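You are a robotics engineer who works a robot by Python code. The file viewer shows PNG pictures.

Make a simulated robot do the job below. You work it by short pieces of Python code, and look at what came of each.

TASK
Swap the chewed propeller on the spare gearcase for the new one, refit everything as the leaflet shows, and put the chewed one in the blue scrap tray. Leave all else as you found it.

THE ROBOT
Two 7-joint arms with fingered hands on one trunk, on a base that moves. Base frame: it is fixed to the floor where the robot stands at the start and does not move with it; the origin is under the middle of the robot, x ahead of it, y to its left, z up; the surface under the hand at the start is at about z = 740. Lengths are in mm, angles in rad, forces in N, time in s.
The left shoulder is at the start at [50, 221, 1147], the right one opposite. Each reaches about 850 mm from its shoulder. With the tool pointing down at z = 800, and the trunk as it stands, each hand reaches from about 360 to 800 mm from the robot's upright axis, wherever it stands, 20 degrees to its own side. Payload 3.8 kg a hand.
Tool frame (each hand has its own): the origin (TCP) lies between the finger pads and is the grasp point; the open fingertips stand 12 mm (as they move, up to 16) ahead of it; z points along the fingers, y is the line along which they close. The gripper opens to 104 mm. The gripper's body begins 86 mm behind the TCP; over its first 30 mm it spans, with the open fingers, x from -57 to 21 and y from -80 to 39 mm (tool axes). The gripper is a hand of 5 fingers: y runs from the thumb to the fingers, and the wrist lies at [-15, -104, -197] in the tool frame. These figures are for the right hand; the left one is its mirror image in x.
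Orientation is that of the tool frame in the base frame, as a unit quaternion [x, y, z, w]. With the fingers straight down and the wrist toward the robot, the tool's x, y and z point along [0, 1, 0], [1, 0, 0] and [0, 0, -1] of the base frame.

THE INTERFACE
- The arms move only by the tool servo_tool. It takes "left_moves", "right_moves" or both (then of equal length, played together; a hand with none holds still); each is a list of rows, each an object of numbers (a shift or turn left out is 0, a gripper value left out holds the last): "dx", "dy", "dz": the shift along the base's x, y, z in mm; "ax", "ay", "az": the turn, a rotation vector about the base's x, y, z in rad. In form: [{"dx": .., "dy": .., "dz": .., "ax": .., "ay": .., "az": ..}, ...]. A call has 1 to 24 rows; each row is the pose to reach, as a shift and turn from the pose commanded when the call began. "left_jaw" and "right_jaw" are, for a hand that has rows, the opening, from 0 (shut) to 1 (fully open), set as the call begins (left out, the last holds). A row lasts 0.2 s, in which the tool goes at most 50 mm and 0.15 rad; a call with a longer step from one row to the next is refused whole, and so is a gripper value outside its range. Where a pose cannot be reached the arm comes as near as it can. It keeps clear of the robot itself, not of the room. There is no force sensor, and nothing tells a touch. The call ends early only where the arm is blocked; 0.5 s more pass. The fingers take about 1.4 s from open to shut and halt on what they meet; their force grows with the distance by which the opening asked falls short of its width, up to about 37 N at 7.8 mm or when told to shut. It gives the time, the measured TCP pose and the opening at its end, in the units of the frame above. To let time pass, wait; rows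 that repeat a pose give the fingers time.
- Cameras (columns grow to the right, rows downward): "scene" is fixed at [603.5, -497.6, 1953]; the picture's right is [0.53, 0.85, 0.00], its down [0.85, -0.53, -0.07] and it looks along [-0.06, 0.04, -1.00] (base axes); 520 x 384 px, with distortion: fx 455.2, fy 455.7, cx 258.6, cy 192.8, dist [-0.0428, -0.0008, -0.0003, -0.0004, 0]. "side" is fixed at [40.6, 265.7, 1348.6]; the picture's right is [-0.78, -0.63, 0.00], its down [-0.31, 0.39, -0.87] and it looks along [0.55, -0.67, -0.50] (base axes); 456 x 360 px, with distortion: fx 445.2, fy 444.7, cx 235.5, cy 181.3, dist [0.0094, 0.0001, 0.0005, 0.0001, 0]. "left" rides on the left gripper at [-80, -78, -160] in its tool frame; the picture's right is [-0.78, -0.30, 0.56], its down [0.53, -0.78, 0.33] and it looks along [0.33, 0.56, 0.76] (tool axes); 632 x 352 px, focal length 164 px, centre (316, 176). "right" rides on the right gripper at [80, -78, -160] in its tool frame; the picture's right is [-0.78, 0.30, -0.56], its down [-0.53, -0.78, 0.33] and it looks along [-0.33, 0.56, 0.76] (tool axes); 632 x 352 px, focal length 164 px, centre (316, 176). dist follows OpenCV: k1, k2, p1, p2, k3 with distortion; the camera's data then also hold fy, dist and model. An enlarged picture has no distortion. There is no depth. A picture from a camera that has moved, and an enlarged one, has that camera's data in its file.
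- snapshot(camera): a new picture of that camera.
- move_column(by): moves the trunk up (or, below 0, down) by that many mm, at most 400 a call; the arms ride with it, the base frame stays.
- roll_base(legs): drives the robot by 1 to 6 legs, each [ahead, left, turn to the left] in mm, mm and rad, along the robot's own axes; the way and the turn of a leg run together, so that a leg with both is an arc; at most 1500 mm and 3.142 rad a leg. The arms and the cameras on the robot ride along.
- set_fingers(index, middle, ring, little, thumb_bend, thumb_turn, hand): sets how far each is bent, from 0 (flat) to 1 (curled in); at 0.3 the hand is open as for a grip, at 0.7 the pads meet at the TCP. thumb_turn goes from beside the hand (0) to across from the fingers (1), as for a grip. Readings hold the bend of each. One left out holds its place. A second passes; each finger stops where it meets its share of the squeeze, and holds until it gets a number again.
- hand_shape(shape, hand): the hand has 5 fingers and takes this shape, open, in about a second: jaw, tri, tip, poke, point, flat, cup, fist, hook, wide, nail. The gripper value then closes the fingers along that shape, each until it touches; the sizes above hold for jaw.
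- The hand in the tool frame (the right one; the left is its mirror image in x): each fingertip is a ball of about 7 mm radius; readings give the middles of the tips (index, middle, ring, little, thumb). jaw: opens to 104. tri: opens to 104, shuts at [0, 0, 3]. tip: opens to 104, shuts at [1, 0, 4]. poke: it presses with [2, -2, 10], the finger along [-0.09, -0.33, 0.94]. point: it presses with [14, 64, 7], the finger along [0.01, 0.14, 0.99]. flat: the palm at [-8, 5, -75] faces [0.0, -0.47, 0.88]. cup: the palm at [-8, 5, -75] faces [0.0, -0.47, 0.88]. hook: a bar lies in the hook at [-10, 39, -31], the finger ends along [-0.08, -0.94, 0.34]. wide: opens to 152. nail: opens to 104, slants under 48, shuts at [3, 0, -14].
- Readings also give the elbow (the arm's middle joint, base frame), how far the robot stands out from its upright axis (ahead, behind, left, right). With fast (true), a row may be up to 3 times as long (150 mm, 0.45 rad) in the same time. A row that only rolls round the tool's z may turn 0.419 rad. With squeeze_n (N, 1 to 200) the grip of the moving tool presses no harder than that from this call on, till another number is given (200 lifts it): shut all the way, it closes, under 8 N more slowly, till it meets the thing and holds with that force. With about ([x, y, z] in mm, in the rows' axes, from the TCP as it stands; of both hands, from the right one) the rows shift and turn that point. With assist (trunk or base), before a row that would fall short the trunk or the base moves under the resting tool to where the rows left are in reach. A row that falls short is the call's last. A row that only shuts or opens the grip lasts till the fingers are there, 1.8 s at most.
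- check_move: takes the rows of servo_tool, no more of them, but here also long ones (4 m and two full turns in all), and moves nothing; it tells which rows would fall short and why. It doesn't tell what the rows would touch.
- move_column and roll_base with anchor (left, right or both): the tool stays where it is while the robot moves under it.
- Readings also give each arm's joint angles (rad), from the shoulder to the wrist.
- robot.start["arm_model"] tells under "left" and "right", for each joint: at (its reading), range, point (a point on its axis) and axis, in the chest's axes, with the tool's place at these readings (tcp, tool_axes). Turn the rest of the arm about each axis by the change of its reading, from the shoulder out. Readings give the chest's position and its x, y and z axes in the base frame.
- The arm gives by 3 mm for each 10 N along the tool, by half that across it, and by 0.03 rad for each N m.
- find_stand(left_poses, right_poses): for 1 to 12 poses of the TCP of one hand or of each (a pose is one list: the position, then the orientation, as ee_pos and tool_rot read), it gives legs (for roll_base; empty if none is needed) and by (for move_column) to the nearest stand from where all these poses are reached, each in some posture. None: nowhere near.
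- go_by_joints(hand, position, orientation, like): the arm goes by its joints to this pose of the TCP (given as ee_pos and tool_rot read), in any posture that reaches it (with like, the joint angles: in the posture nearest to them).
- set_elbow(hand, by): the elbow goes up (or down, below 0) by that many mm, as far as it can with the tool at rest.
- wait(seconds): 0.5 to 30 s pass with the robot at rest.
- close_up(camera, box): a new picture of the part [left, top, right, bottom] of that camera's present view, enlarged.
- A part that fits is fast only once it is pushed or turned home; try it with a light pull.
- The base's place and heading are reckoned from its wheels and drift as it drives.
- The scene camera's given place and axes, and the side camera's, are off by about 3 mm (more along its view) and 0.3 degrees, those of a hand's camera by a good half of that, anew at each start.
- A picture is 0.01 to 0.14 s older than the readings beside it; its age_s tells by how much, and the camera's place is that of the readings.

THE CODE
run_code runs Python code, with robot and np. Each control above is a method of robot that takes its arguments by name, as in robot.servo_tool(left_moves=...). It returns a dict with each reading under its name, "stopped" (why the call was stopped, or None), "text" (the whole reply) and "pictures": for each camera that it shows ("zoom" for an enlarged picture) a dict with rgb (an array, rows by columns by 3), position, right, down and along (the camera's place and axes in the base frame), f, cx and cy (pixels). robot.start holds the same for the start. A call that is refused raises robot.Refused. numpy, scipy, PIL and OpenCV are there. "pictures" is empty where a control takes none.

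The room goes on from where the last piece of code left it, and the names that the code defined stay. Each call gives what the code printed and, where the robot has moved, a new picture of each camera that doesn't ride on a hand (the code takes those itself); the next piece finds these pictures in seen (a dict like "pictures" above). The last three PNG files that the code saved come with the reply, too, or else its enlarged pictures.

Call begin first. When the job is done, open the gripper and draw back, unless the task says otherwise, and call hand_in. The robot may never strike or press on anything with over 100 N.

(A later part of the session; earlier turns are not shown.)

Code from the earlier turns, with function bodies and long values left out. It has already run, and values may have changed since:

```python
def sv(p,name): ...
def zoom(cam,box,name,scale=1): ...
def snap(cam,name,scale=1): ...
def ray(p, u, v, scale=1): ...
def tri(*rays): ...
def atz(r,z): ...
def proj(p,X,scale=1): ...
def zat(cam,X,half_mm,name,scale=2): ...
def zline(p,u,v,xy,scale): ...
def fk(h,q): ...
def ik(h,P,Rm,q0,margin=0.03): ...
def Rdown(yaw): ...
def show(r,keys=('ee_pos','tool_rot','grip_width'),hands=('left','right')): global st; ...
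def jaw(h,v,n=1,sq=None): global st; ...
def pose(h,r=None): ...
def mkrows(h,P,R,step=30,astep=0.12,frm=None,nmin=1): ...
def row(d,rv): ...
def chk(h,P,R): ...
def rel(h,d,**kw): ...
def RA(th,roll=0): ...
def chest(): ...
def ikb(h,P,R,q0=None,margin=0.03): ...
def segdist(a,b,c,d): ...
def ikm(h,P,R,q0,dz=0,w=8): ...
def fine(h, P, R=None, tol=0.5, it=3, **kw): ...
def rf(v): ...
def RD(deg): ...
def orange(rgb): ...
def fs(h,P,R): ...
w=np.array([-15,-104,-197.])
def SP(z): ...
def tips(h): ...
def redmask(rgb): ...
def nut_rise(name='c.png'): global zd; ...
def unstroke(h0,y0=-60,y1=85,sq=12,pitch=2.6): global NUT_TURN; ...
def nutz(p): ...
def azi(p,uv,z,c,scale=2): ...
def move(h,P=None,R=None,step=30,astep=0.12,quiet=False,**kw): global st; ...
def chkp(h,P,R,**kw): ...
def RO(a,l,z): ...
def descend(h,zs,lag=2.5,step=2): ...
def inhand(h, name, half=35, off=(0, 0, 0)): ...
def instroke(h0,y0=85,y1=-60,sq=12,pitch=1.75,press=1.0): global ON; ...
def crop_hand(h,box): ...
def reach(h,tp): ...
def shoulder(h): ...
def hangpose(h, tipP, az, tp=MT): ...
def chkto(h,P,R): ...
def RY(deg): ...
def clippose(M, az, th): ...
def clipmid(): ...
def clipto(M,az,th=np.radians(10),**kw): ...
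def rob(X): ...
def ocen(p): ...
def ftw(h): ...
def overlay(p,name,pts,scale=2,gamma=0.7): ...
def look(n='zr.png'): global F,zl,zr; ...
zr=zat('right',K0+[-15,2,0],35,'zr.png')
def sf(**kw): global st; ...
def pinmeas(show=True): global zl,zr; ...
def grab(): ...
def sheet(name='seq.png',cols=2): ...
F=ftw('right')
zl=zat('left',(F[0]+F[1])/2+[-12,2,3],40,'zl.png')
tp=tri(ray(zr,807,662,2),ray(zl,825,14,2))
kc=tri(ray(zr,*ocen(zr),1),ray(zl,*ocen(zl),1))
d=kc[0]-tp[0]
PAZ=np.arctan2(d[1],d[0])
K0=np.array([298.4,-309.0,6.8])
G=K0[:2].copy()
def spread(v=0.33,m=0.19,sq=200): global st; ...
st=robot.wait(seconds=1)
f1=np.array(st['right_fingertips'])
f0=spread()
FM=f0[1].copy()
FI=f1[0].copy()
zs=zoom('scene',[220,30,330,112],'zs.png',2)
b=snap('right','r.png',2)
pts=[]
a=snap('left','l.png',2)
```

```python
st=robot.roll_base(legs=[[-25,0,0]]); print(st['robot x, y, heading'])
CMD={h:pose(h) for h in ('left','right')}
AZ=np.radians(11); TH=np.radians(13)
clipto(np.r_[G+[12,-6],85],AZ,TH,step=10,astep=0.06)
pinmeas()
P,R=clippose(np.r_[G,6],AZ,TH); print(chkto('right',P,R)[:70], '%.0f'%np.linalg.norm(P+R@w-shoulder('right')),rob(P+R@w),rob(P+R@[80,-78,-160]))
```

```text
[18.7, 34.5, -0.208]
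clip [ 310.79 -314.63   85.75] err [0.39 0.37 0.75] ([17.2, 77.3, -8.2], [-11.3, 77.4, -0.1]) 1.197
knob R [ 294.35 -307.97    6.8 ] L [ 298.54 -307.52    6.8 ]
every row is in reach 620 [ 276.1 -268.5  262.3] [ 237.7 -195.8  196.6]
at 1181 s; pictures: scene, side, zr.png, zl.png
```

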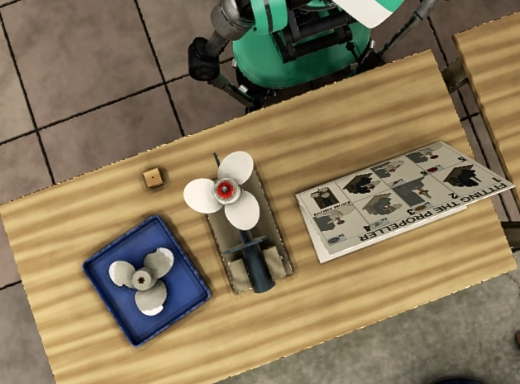

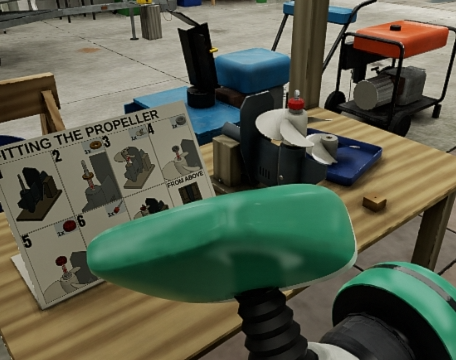

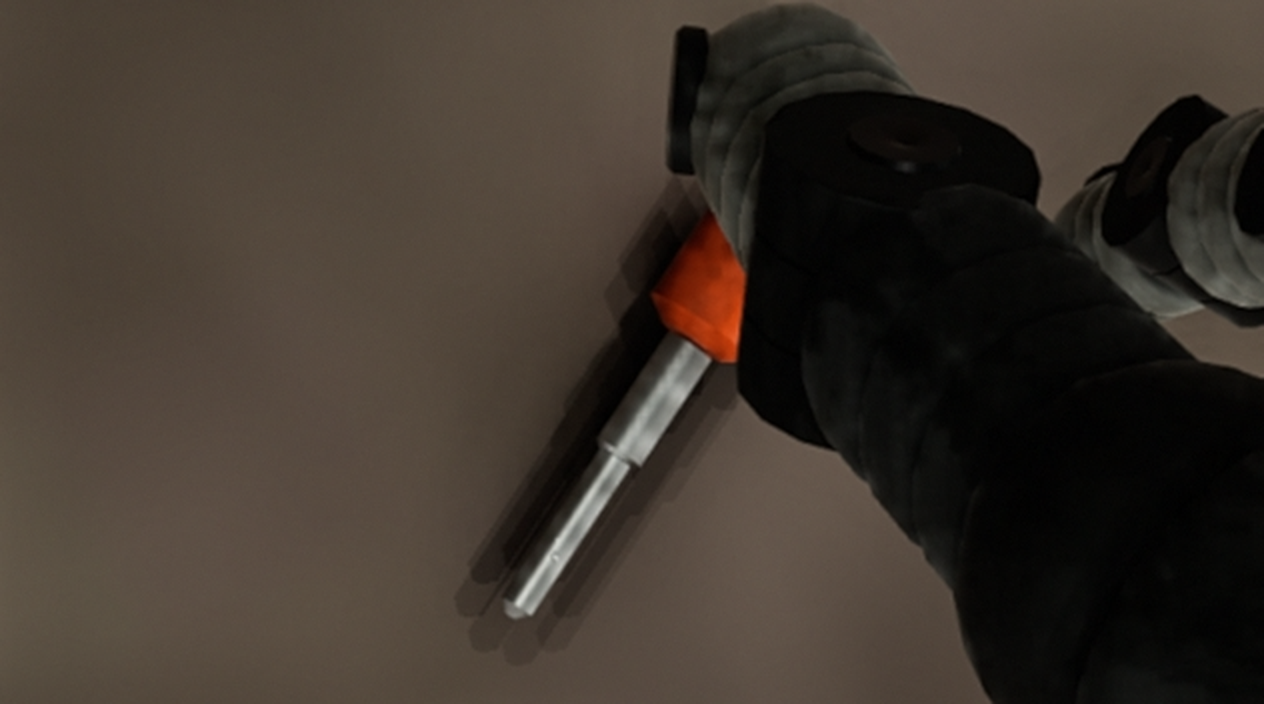

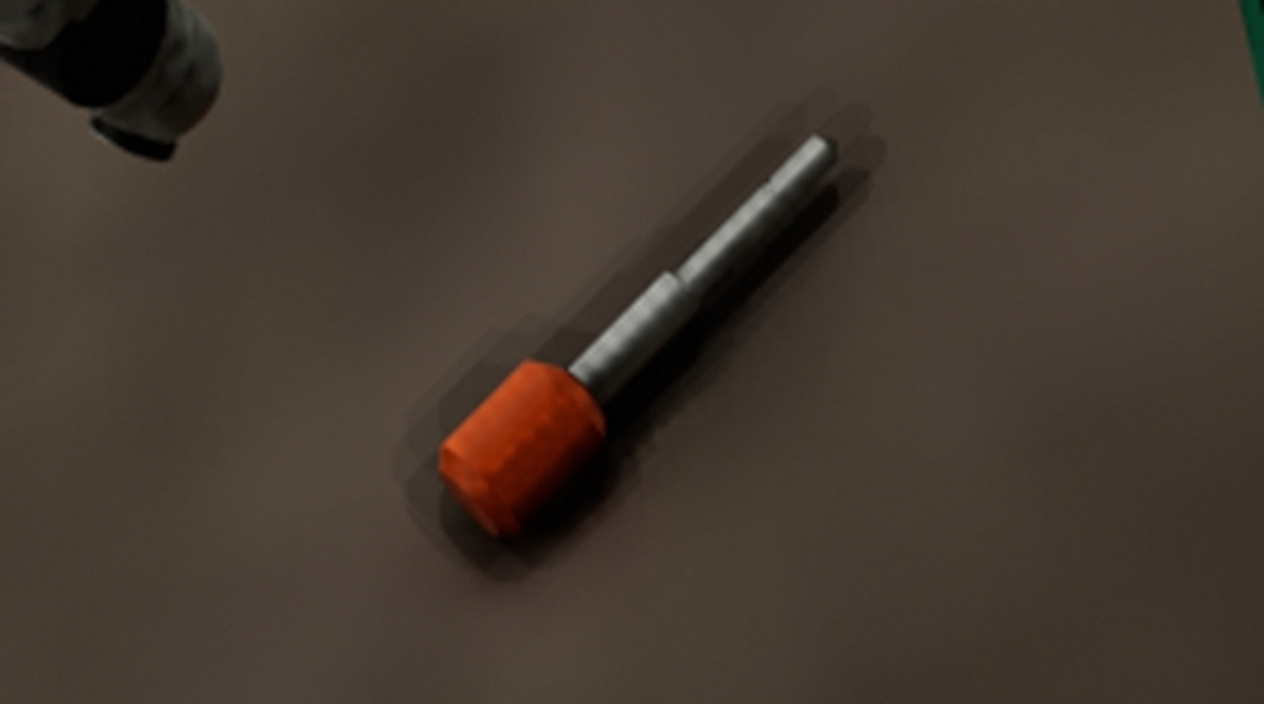

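```python
J=atz(ray(zr,690,343,2),6.8); pb=np.array([np.cos(PAZ),np.sin(PAZ),0]); K0=J+8.3*pb; print(K0)
b0=np.array([np.cos(AZ),np.sin(AZ),0]); e1=np.array([-np.sin(AZ),np.cos(AZ),0])
G=(K0-0.5*pb-0.6*e1)[:2]+[-0.8,0.2]
clipto(np.r_[G,26],AZ,TH,step=6)
for z in (19,14,10,8):
    clipto(np.r_[G,z],AZ,TH,step=1.5)
look(); print(F[0],F[1],[(round((f-K0)@b0,1),round((f-K0)@e1,1)) for f in F[:2]])
```

```text
[ 297.54 -308.65    6.8 ]
clip [ 295.95 -308.48   26.39] err [-0.43  0.7   0.39] ([17.2, 77.3, -8.2], [-11.3, 77.4, -0.1]) 0.735
clip [ 298.04 -310.24   19.42] err [ 1.66 -1.06  0.42] ([17.2, 77.3, -8.2], [-11.3, 77.4, -0.1]) 0.641
clip [ 295.45 -310.58   13.79] err [-0.93 -1.4  -0.21] ([17.2, 77.3, -8.2], [-11.3, 77.4, -0.1]) 0.574
clip [ 296.55 -310.08    9.99] err [ 0.17 -0.9  -0.01] ([17.2, 77.3, -8.2], [-11.3, 77.4, -0.1]) 0.494
clip [ 298.47 -309.8     9.09] err [ 2.1  -0.62  1.09] ([17.2, 77.3, -8.2], [-10.8, 77.2, 0.0]) 0.452
mid [ 298.39 -308.73    9.17] spacing 29.2 [0.18, 0.19, 0.17, 0.26, 0.78, 0.25]
[ 295.98 -294.35    9.36] [ 300.8  -323.12    8.98] [(np.float64(1.2), np.float64(14.3)), (np.float64(0.4), np.float64(-14.8))]
at 1191 s; pictures: scene, side, zr.png, zl.png
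```

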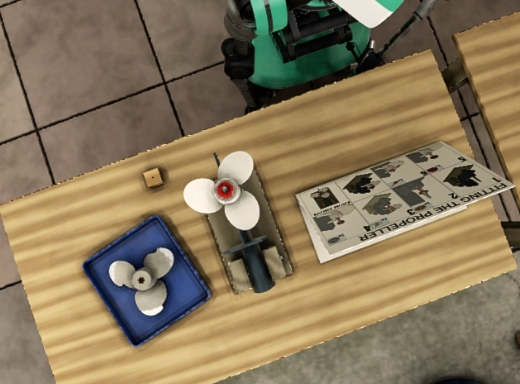

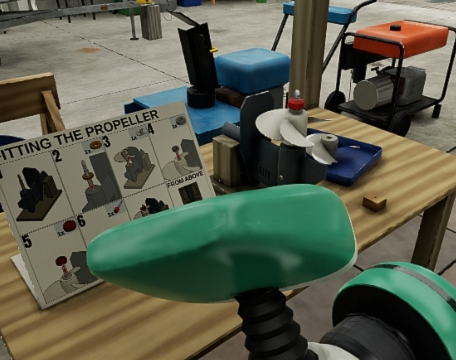

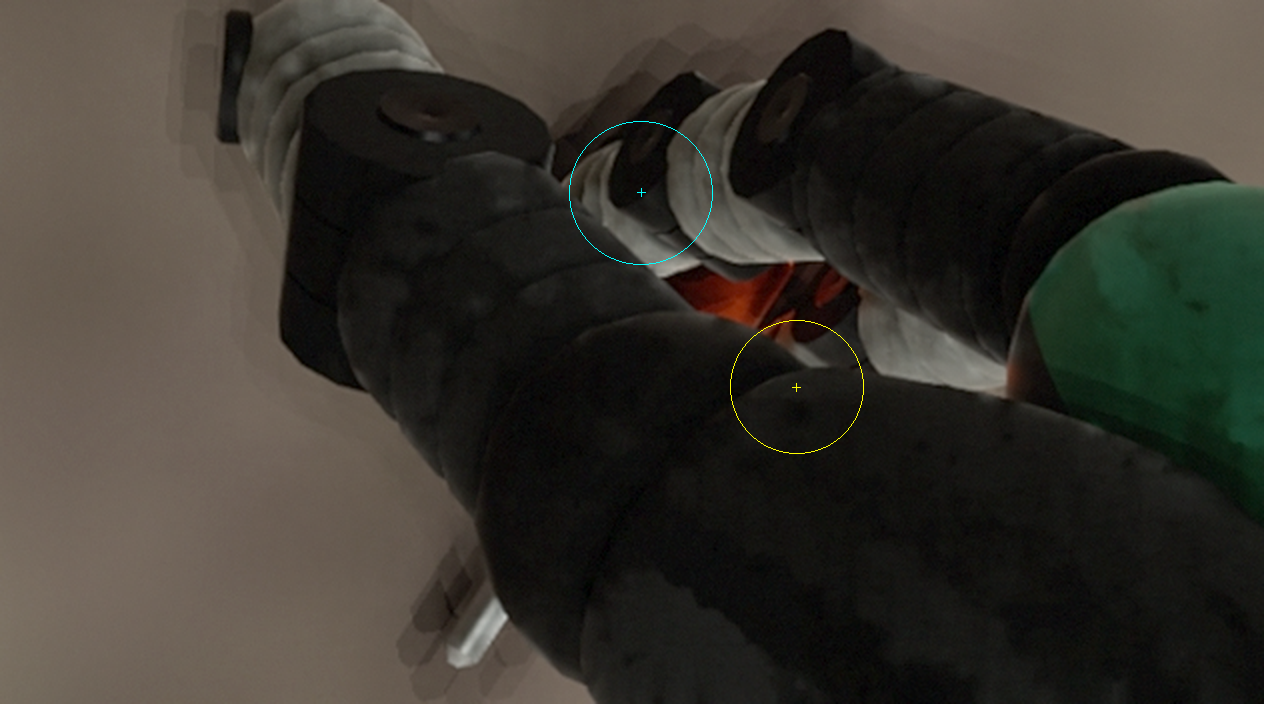

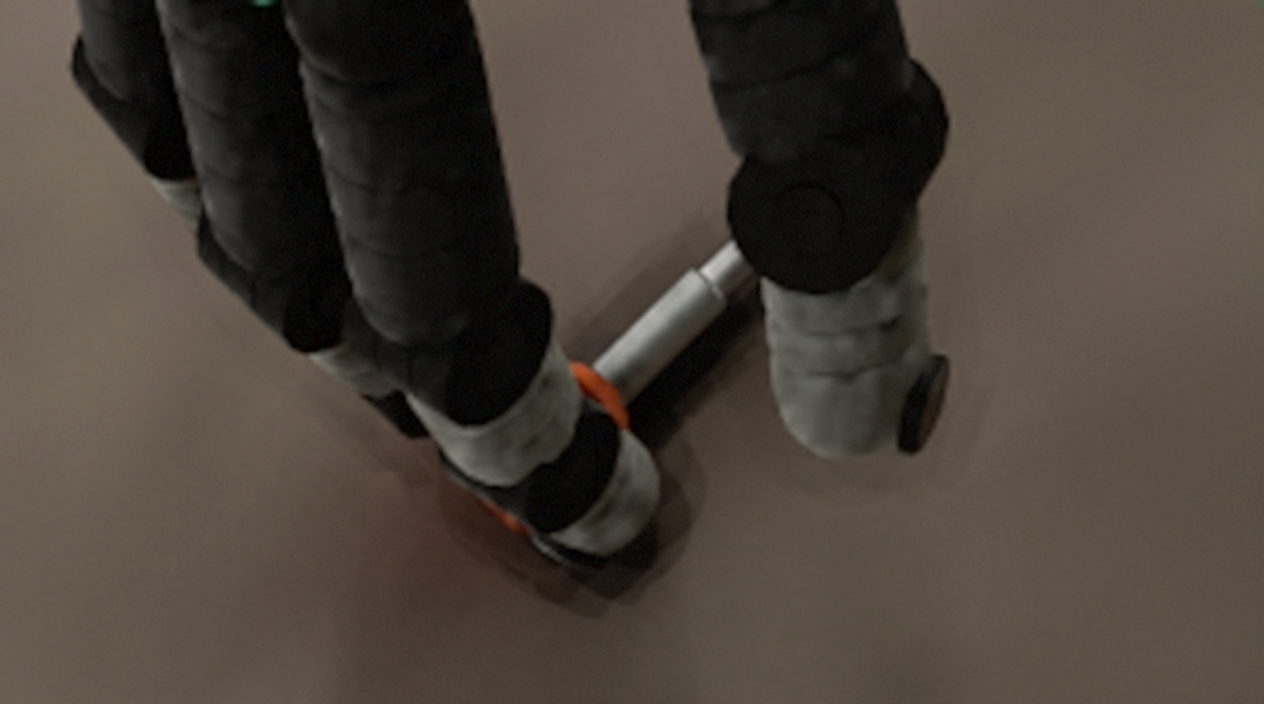

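```python
ims=[]
M=(F[0]+F[1])/2; pl=robot.snapshot(camera='left')['pictures']['left']; c=proj(pl,M+[-10,-3,5]); LB=[int(c[0]-27),int(c[1]-15),int(c[0]+27),int(c[1]+15)]
def grab():
    p=robot.close_up(camera='left',box=LB)['pictures']['zoom']; ims.append(p['rgb']); f=np.array(st['right_fingertips'])
    print(st['t'],f[0],f[1],'%.1f'%np.linalg.norm(f[0]-f[1]),st['right_bend'][:2],'z %.1f'%clipmid()[2])
sf(index=0.17); grab()
clipto(np.r_[G,18],AZ,TH,step=2.5); grab()
for s_ in (1,2,4,8):
    st=robot.wait(seconds=s_); grab()
sheet()
```

```text
{'index': 0.17} [0.11, 0.22] [  6.5  84.1 -12.1] [-7.7 71.9  5. ] 25.4
1194.7 [  6.5  84.1 -12.1] [-7.7 71.9  5. ] 25.4 [0.11, 0.22] z 9.6
clip [ 297.88 -309.     18.42] err [1.51 0.18 0.42] ([2.1, 74.7, -6.0], [-10.7, 75.8, 0.0]) 0.632
1196.2 [ 2.1 74.7 -6. ] [-10.7  75.8   0. ] 14.2 [0.2, 0.2] z 18.4
1197.5 [ 1.8 75.  -5.5] [-10.9  77.4  -0.4] 13.9 [0.19, 0.19] z 18.4
1199.7 [ 1.8 75.  -5.5] [-10.9  77.4  -0.4] 13.9 [0.19, 0.19] z 18.4
1203.9 [ 1.8 75.  -5.5] [-10.9  77.4  -0.4] 13.9 [0.19, 0.19] z 18.4
1212.1 [ 1.8 75.  -5.5] [-10.9  77.4  -0.4] 13.9 [0.19, 0.19] z 18.4
at 1212 s; pictures: scene, side, seq.png
```

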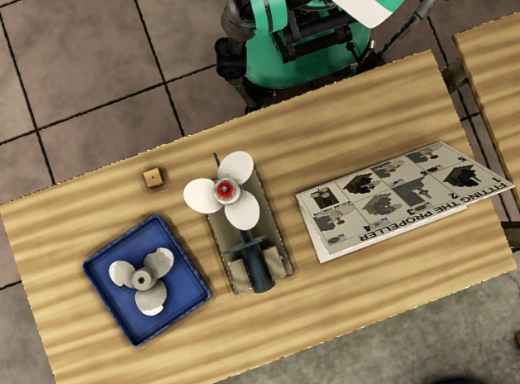

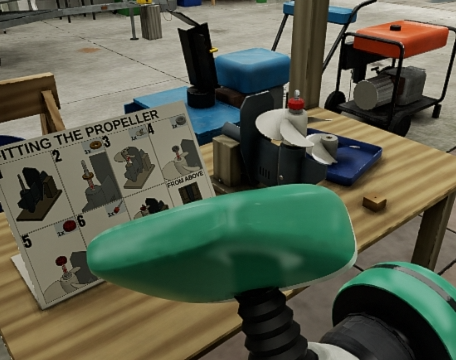

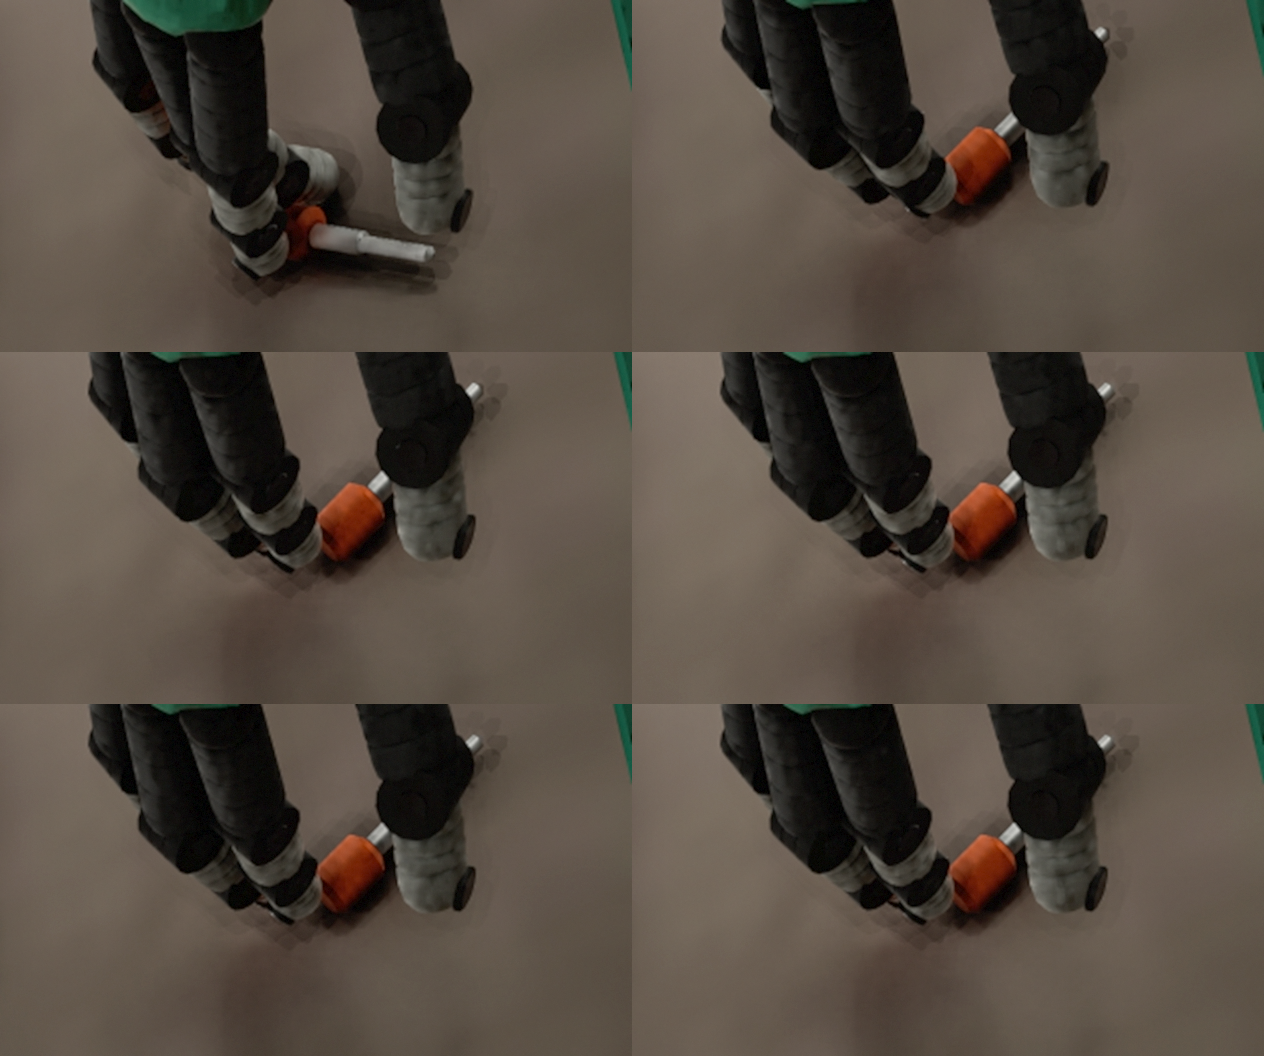

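```python
clipto(np.r_[G+[4,0],45],AZ,TH,step=8)
clipto(np.r_[G+[18,-25],100],AZ,TH,step=12)
f0=spread(sq=2)
K0=np.array([283.,-311,6.8])
pinmeas()
```

```text
clip [ 301.08 -308.2    45.72] err [0.71 0.98 0.72] ([1.8, 75.0, -5.5], [-10.9, 77.4, -0.4]) 0.925
clip [ 313.08 -335.1   101.22] err [-1.29 -0.92  1.22] ([1.8, 75.0, -5.5], [-10.9, 77.4, -0.4]) 1.267
{'middle': 0.29000000000000004} [0.09, 0.17] [ 17.9  84.6 -12.8] [-10.3  80.1   1.1] 31.8
{'middle': 0.19} [0.09, 0.17] [ 17.9  84.6 -12.8] [-10.6  80.   -0.2] 31.5
[[17.9, 84.6, -12.8], [-10.6, 80.0, -0.2], [-36.3, 86.3, -10.8], [-58.3, 50.9, -19.2], [51.4, 43.4, -36.9]]
knob R [ 283.69 -318.06    6.8 ] L [ 283.58 -319.14    6.8 ]
at 1228 s; pictures: scene, side, zr.png, zl.png
```

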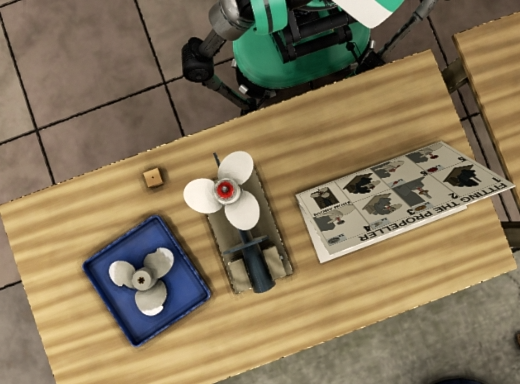

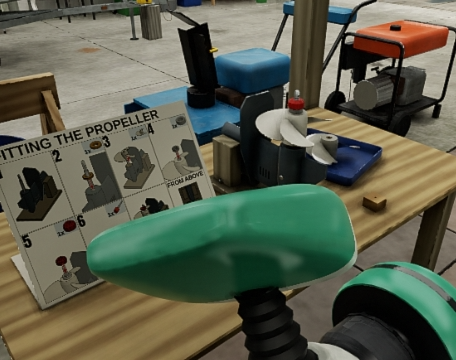

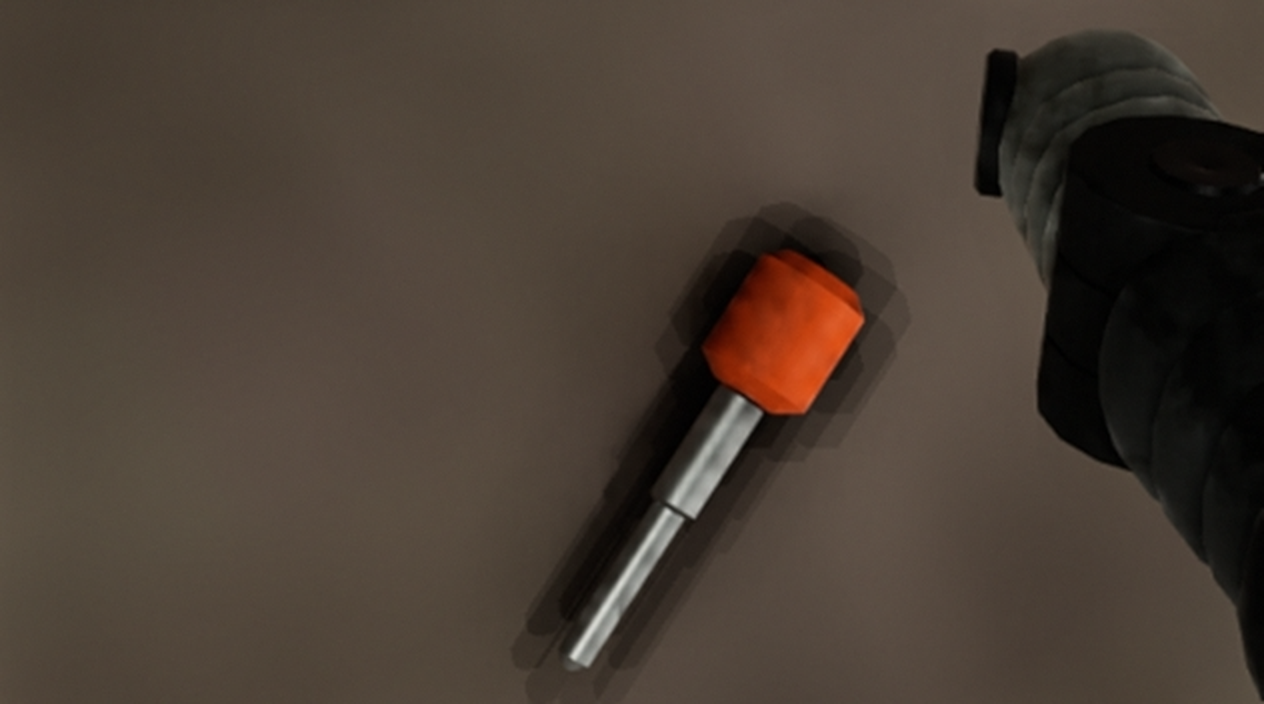

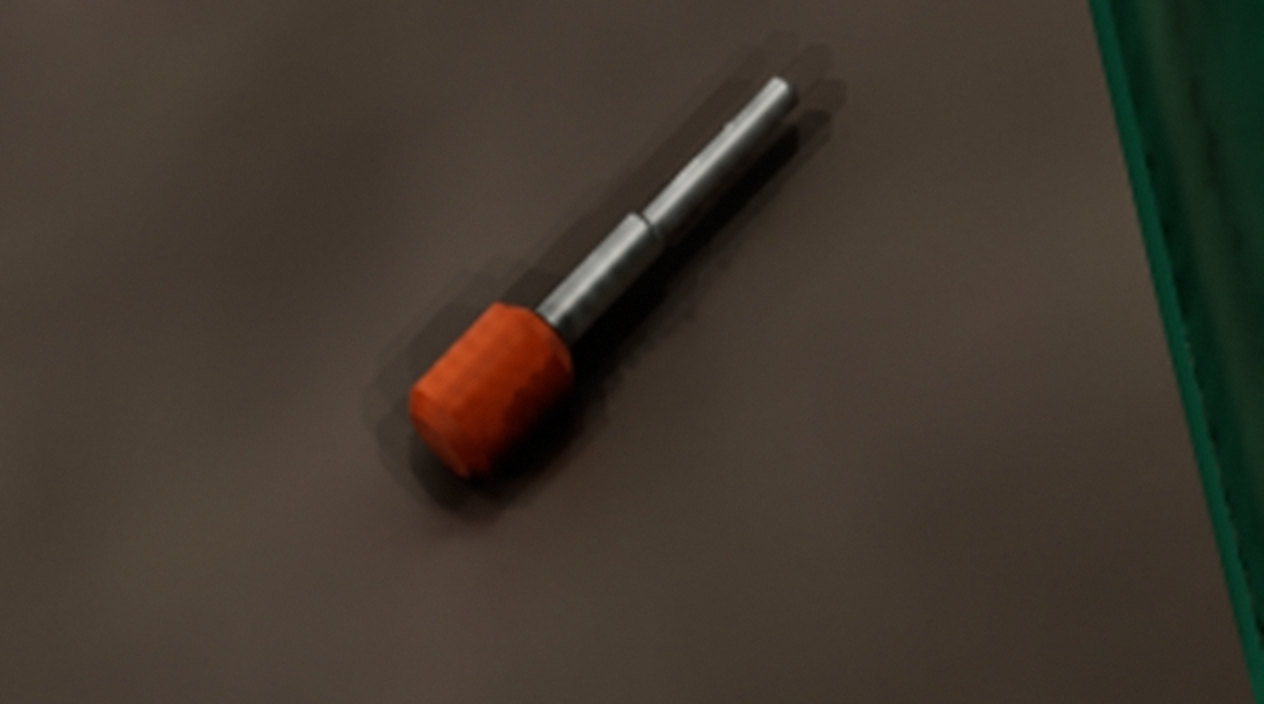

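```python
tp=tri(ray(zr,578,662,2),ray(zl,785,86,2)); kc=tri(ray(zr,*ocen(zr),1),ray(zl,*ocen(zl),1)); print(tp,kc)
d=kc[0]-tp[0]; PAZ=np.arctan2(d[1],d[0]); print('az',np.degrees(PAZ))
K0=atz(ray(zr,*ocen(zr),1),6.8); print(K0,rob(K0))
def setsq(n):
    global st
    st=robot.servo_tool(right_moves=[{}],squeeze_n=n)
for sq in (2,4):
    f0=spread(); setsq(sq); print('sq',sq,st['right_fingertips'][:2])
    sf(index=0.17); st=robot.wait(seconds=2); print(st['right_fingertips'][:2])
f0=spread()
```

```text
(array([ 240.97, -333.66,    5.97]), [0.35, 0.35]) (array([ 283.45, -317.66,    8.17]), [0.04, 0.04])
az 20.63737712454388
[ 283.69 -318.06    6.8 ] [ 332.  -290.3    6.8]
{'middle': 0.29000000000000004} [0.18, 0.28] [16.1 77.3 -8. ] [-10.5  63.5   4.4] 32.4
{'middle': 0.19} [0.18, 0.19] [16.1 77.3 -8. ] [-11.6  78.1   0.2] 28.9
[[16.1, 77.3, -8.0], [-11.6, 78.1, 0.2], [-35.2, 78.0, -7.7], [-58.9, 58.1, -21.5], [52.3, 40.3, -34.4]]
sq 2 [[16.1, 77.3, -8.0], [-11.6, 78.1, 0.2]]
{'index': 0.17} [0.2, 0.19] [13.6 75.4 -7.1] [-11.6  78.1   0.2] 26.4
[[8.1, 72.8, -4.1], [-11.6, 78.1, 0.2]]
{'middle': 0.29000000000000004} [0.17, 0.28] [16.  76.4 -8.7] [-10.4  63.3   3.1] 31.7
{'middle': 0.19} [0.17, 0.19] [16.  76.4 -8.7] [-11.4  77.9   0.7] 29.0
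[[16.0, 76.4, -8.7], [-11.4, 77.9, 0.7], [-36.0, 77.4, -6.8], [-60.4, 58.1, -22.5], [53.6, 41.3, -34.3]]
sq 4 [[16.0, 76.4, -8.7], [-11.4, 77.9, 0.7]]
{'index': 0.17} [0.2, 0.19] [ 9.8 74.2 -4.7] [-11.4  77.9   0.7] 22.2
[[7.6, 71.3, -2.8], [-11.4, 77.9, 0.7]]
{'middle': 0.29000000000000004} [0.17, 0.28] [15.7 76.4 -7.8] [-10.4  62.3   4.7] 32.2
{'middle': 0.19} [0.17, 0.19] [15.7 76.4 -7.8] [-11.2  78.2   0.2] 28.1
[[15.7, 76.4, -7.8], [-11.2, 78.2, 0.2], [-35.1, 78.9, -6.2], [-58.8, 57.4, -22.2], [53.6, 41.3, -34.3]]
at 1252 s; pictures: scene, side
```

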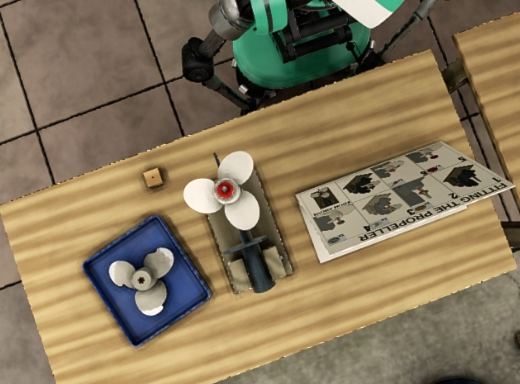

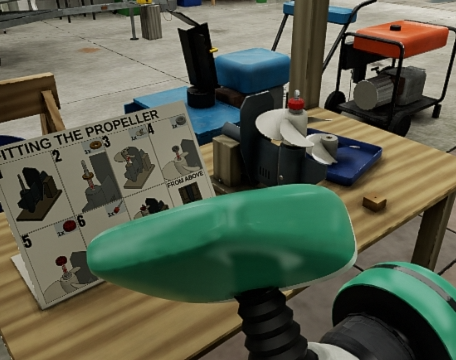

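```python
AZ=np.radians(15); TH=np.radians(13)
FM=f0[1].copy(); FI=f0[0].copy(); FI[2]+=0.8
pb=np.array([np.cos(PAZ),np.sin(PAZ),0]); b0=np.array([np.cos(AZ),np.sin(AZ),0]); e1=np.array([-np.sin(AZ),np.cos(AZ),0])
G=(K0-1.0*pb)[:2]+[-0.6,0.5]
P,R=clippose(np.r_[G,6],AZ,TH); print(chkto('right',P,R)[:70], '%.0f'%np.linalg.norm(P+R@w-shoulder('right')),rob(P+R@w),rob(P+R@[80,-78,-160]))
setsq(2)
clipto(np.r_[G+[4,0],60],AZ,TH,step=10,astep=0.06)
clipto(np.r_[G,26],AZ,TH,step=6)
for z in (19,14,10,8.5):
    clipto(np.r_[G,z],AZ,TH,step=1.5)
look(); print(F[0],F[1],[(round((f-K0)@b0,1),round((f-K0)@e1,1)) for f in F[:2]])
```

```text
every row is in reach 619 [ 257.5 -277.   261.2] [ 218.4 -206.7  193.4]
clip [ 287.5  -317.28   62.03] err [1.35 0.64 2.03] ([15.7, 76.4, -7.8], [-11.2, 78.2, 0.2]) 1.066
clip [ 284.5  -317.98   28.63] err [ 2.35 -0.06  2.63] ([15.7, 76.4, -7.8], [-11.2, 78.2, 0.2]) 0.761
clip [ 282.6  -316.82   18.54] err [ 0.45  1.1  -0.46] ([15.7, 76.4, -7.8], [-11.2, 78.2, 0.2]) 0.66
clip [ 282.75 -318.98   14.45] err [ 0.6  -1.06  0.45] ([15.7, 76.4, -7.8], [-11.2, 78.2, 0.2]) 0.6
clip [ 282.56 -317.91   12.51] err [0.41 0.01 2.51] ([15.7, 76.4, -7.8], [-11.2, 78.2, 0.2]) 0.539
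clip [ 282.29 -318.41   10.41] err [ 0.14 -0.5   1.91] ([15.7, 76.4, -7.8], [-11.2, 78.2, 0.2]) 0.508
mid [ 282.46 -318.26   10.74] spacing 28.1 [0.17, 0.19, 0.16, 0.26, 0.75, 0.25]
[ 278.98 -304.64   11.05] [ 285.93 -331.88   10.43] [(np.float64(-1.1), np.float64(14.2)), (np.float64(-1.4), np.float64(-13.9))]
at 1264 s; pictures: scene, side, zr.png, zl.png
```

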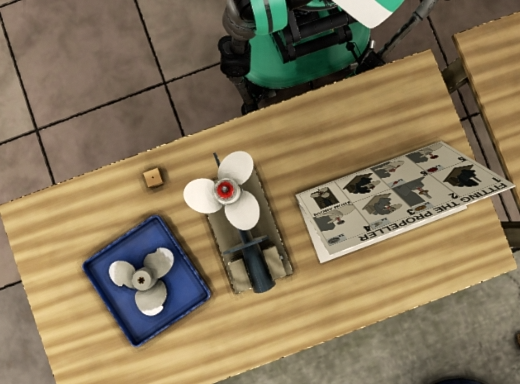

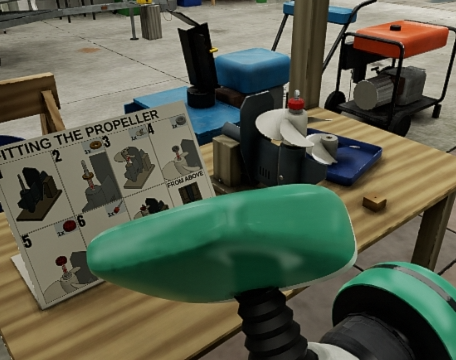

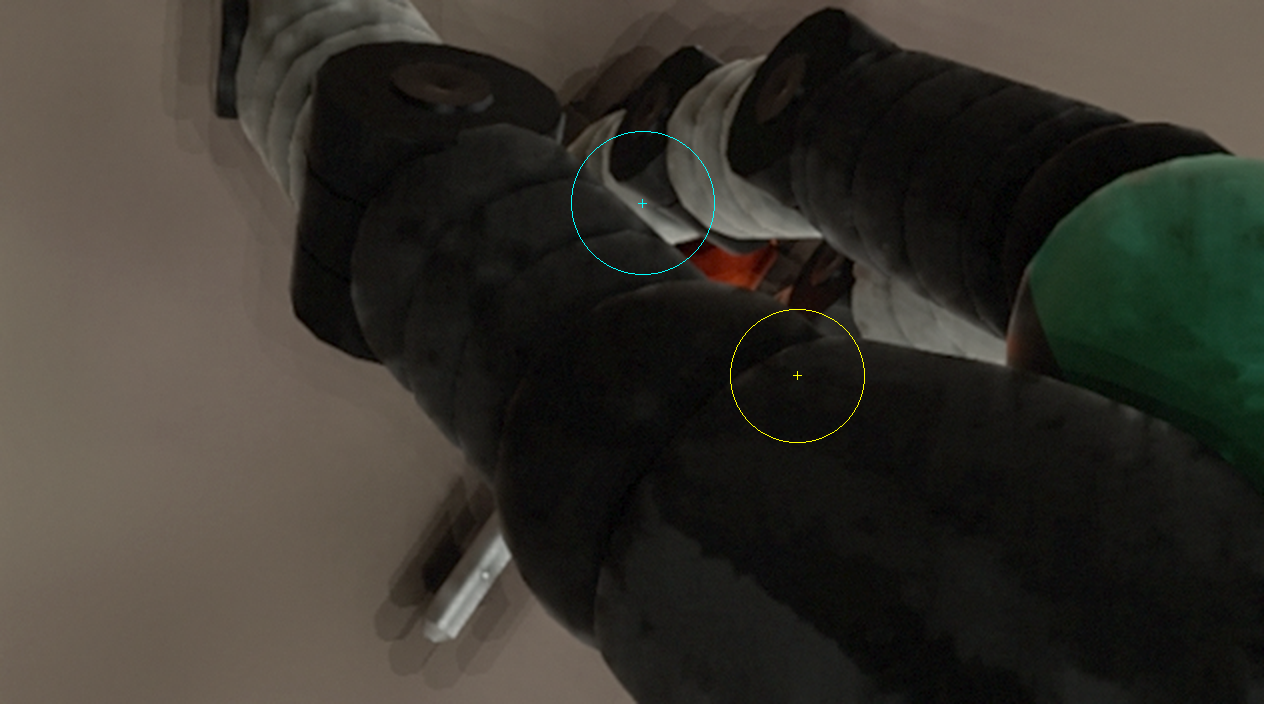

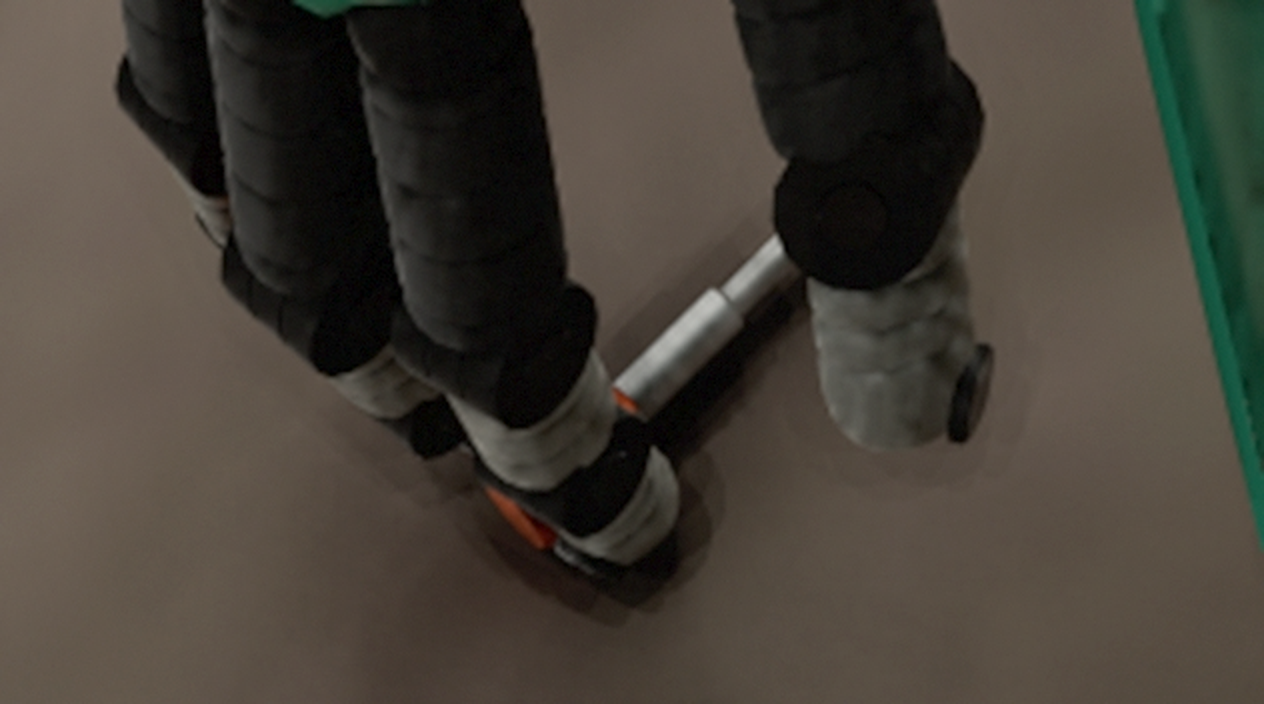

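```python
clipto(np.r_[G+[0.5,0.2],7.0],AZ,TH,step=1.0)
ims=[]
F=ftw('right'); M=(F[0]+F[1])/2; c=proj(pl,M+[-10,-3,5]); LB=[int(c[0]-27),int(c[1]-15),int(c[0]+27),int(c[1]+15)]
sf(index=0.16); grab()
st=robot.wait(seconds=1.5); grab()
clipto(np.r_[G,18],AZ,TH,step=2.5); grab()
for s_ in (2,4,8):
    st=robot.wait(seconds=s_); grab()
sheet()
```

```text
clip [ 283.48 -319.12    7.91] err [ 0.83 -1.41  0.91] ([15.7, 76.4, -7.8], [-11.2, 76.4, -0.6]) 0.475
{'index': 0.16} [0.18, 0.19] [14.1 75.8 -6.6] [-11.7  77.4  -0.2] 26.6
1267.3 [14.1 75.8 -6.6] [-11.7  77.4  -0.2] 26.6 [0.18, 0.19] z 7.9
1269.0 [12.4 76.  -5.4] [-12.1  76.4   1.2] 25.4 [0.19, 0.19] z 8.0
clip [ 283.49 -318.46   17.42] err [ 1.34 -0.54 -0.58] ([12.4, 76.0, -5.4], [-11.8, 76.8, -0.1]) 0.651
1270.7 [12.4 76.  -5.4] [-11.8  76.8  -0.1] 24.8 [0.19, 0.2] z 17.4
1272.9 [12.4 76.  -5.4] [-11.8  76.8  -0.1] 24.8 [0.19, 0.2] z 17.2
1277.1 [12.4 76.  -5.4] [-11.8  76.8  -0.1] 24.8 [0.19, 0.2] z 17.2
1285.3 [12.4 76.  -5.4] [-11.8  76.8  -0.1] 24.8 [0.19, 0.2] z 17.2
at 1286 s; pictures: scene, side, seq.png
```

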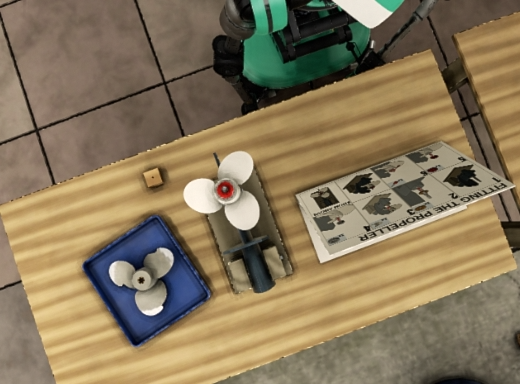

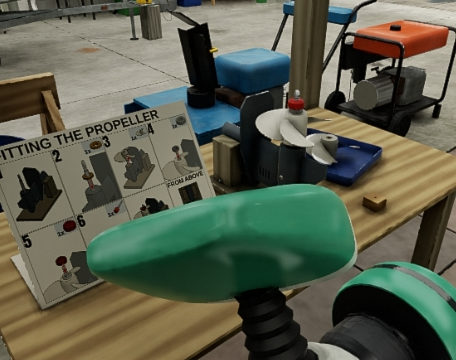

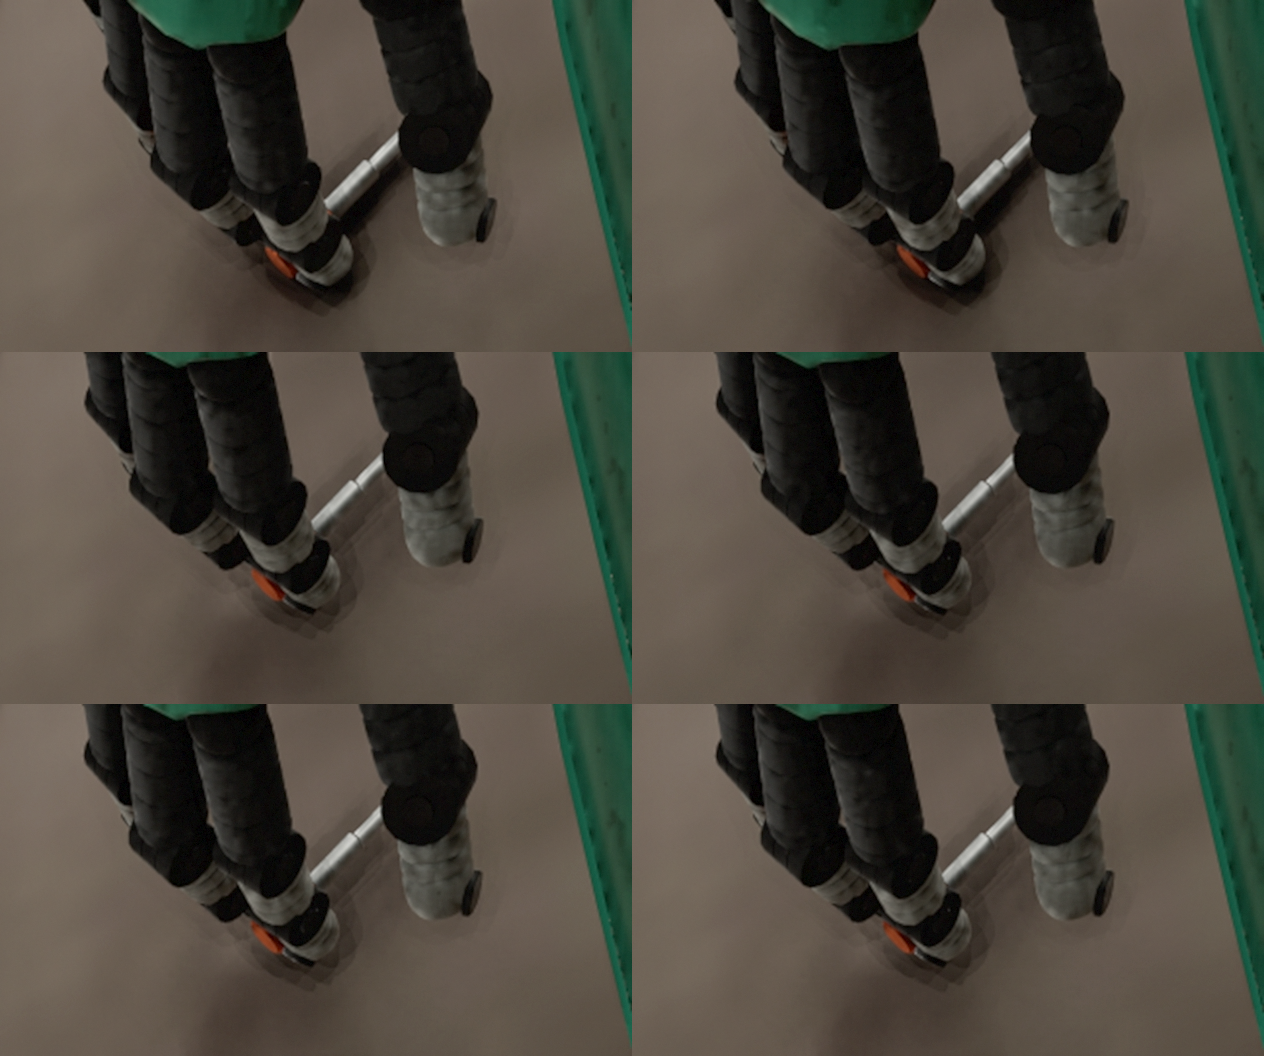

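```python
ims=[]; grab()
for k in range(2):
    st=robot.servo_tool(right_moves=[dict(dx=15,dz=12),dict(dx=15,dy=-20,dz=12),dict(dy=-10,dz=20),dict(dz=5),dict()])
grab()
st=robot.wait(seconds=15); grab()
st=robot.wait(seconds=15); grab()
sheet()
```

```text
1285.3 [12.4 76.  -5.4] [-11.8  76.8  -0.1] 24.8 [0.19, 0.2] z 17.2
1290.6 [11.5 75.6 -6.7] [-11.8  76.8  -0.1] 24.2 [0.19, 0.2] z 18.2
1305.8 [11.5 75.6 -6.7] [-12.7  76.    0.7] 25.3 [0.19, 0.2] z 18.4
1321.0 [11.5 75.6 -6.7] [-12.7  76.    0.7] 25.3 [0.19, 0.2] z 18.4
at 1321 s; pictures: scene, side, seq.png
```

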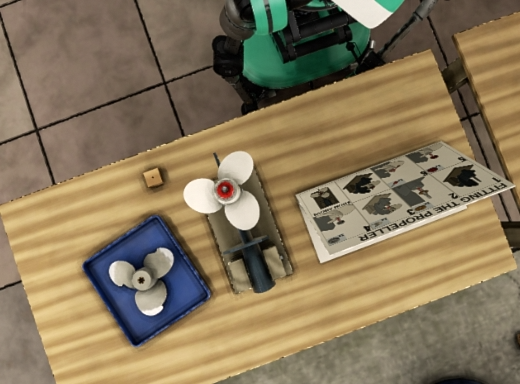

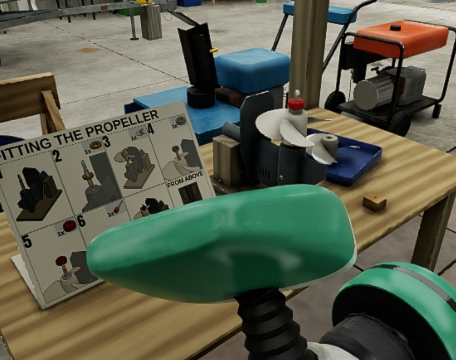

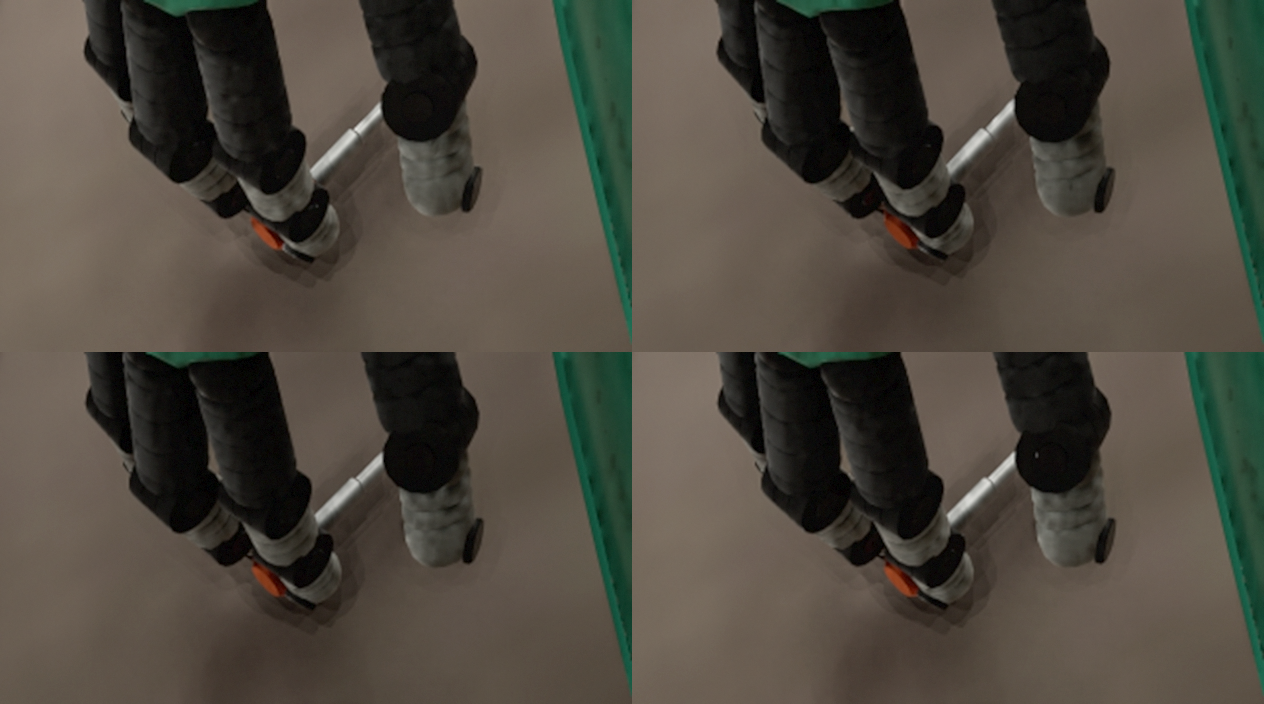

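```python
clipto(np.r_[G+[6,-4],70],AZ,TH,step=8)
st=robot.roll_base(legs=[[-200,0,0]]); print(st['stopped'],st['robot x, y, heading'],st['right_fingertips'][:2])
CMD={h:pose(h) for h in ('left','right')}
s=snap('scene','s.png',2); sd=snap('side','sd.png',2)
F=ftw('right'); zl=zat('left',(F[0]+F[1])/2+[-12,2,3],45,'zl.png')
```

```text
clip [ 288.93 -321.16   70.11] err [0.78 0.75 0.11] ([11.5, 75.6, -6.7], [-12.7, 76.0, 0.7]) 1.122
None [-178.8, 74.4, -0.211] [[11.5, 75.6, -6.7], [-12.7, 76.0, 0.7]]
at 1329 s; pictures: scene, side, s.png, sd.png, zl.png
```

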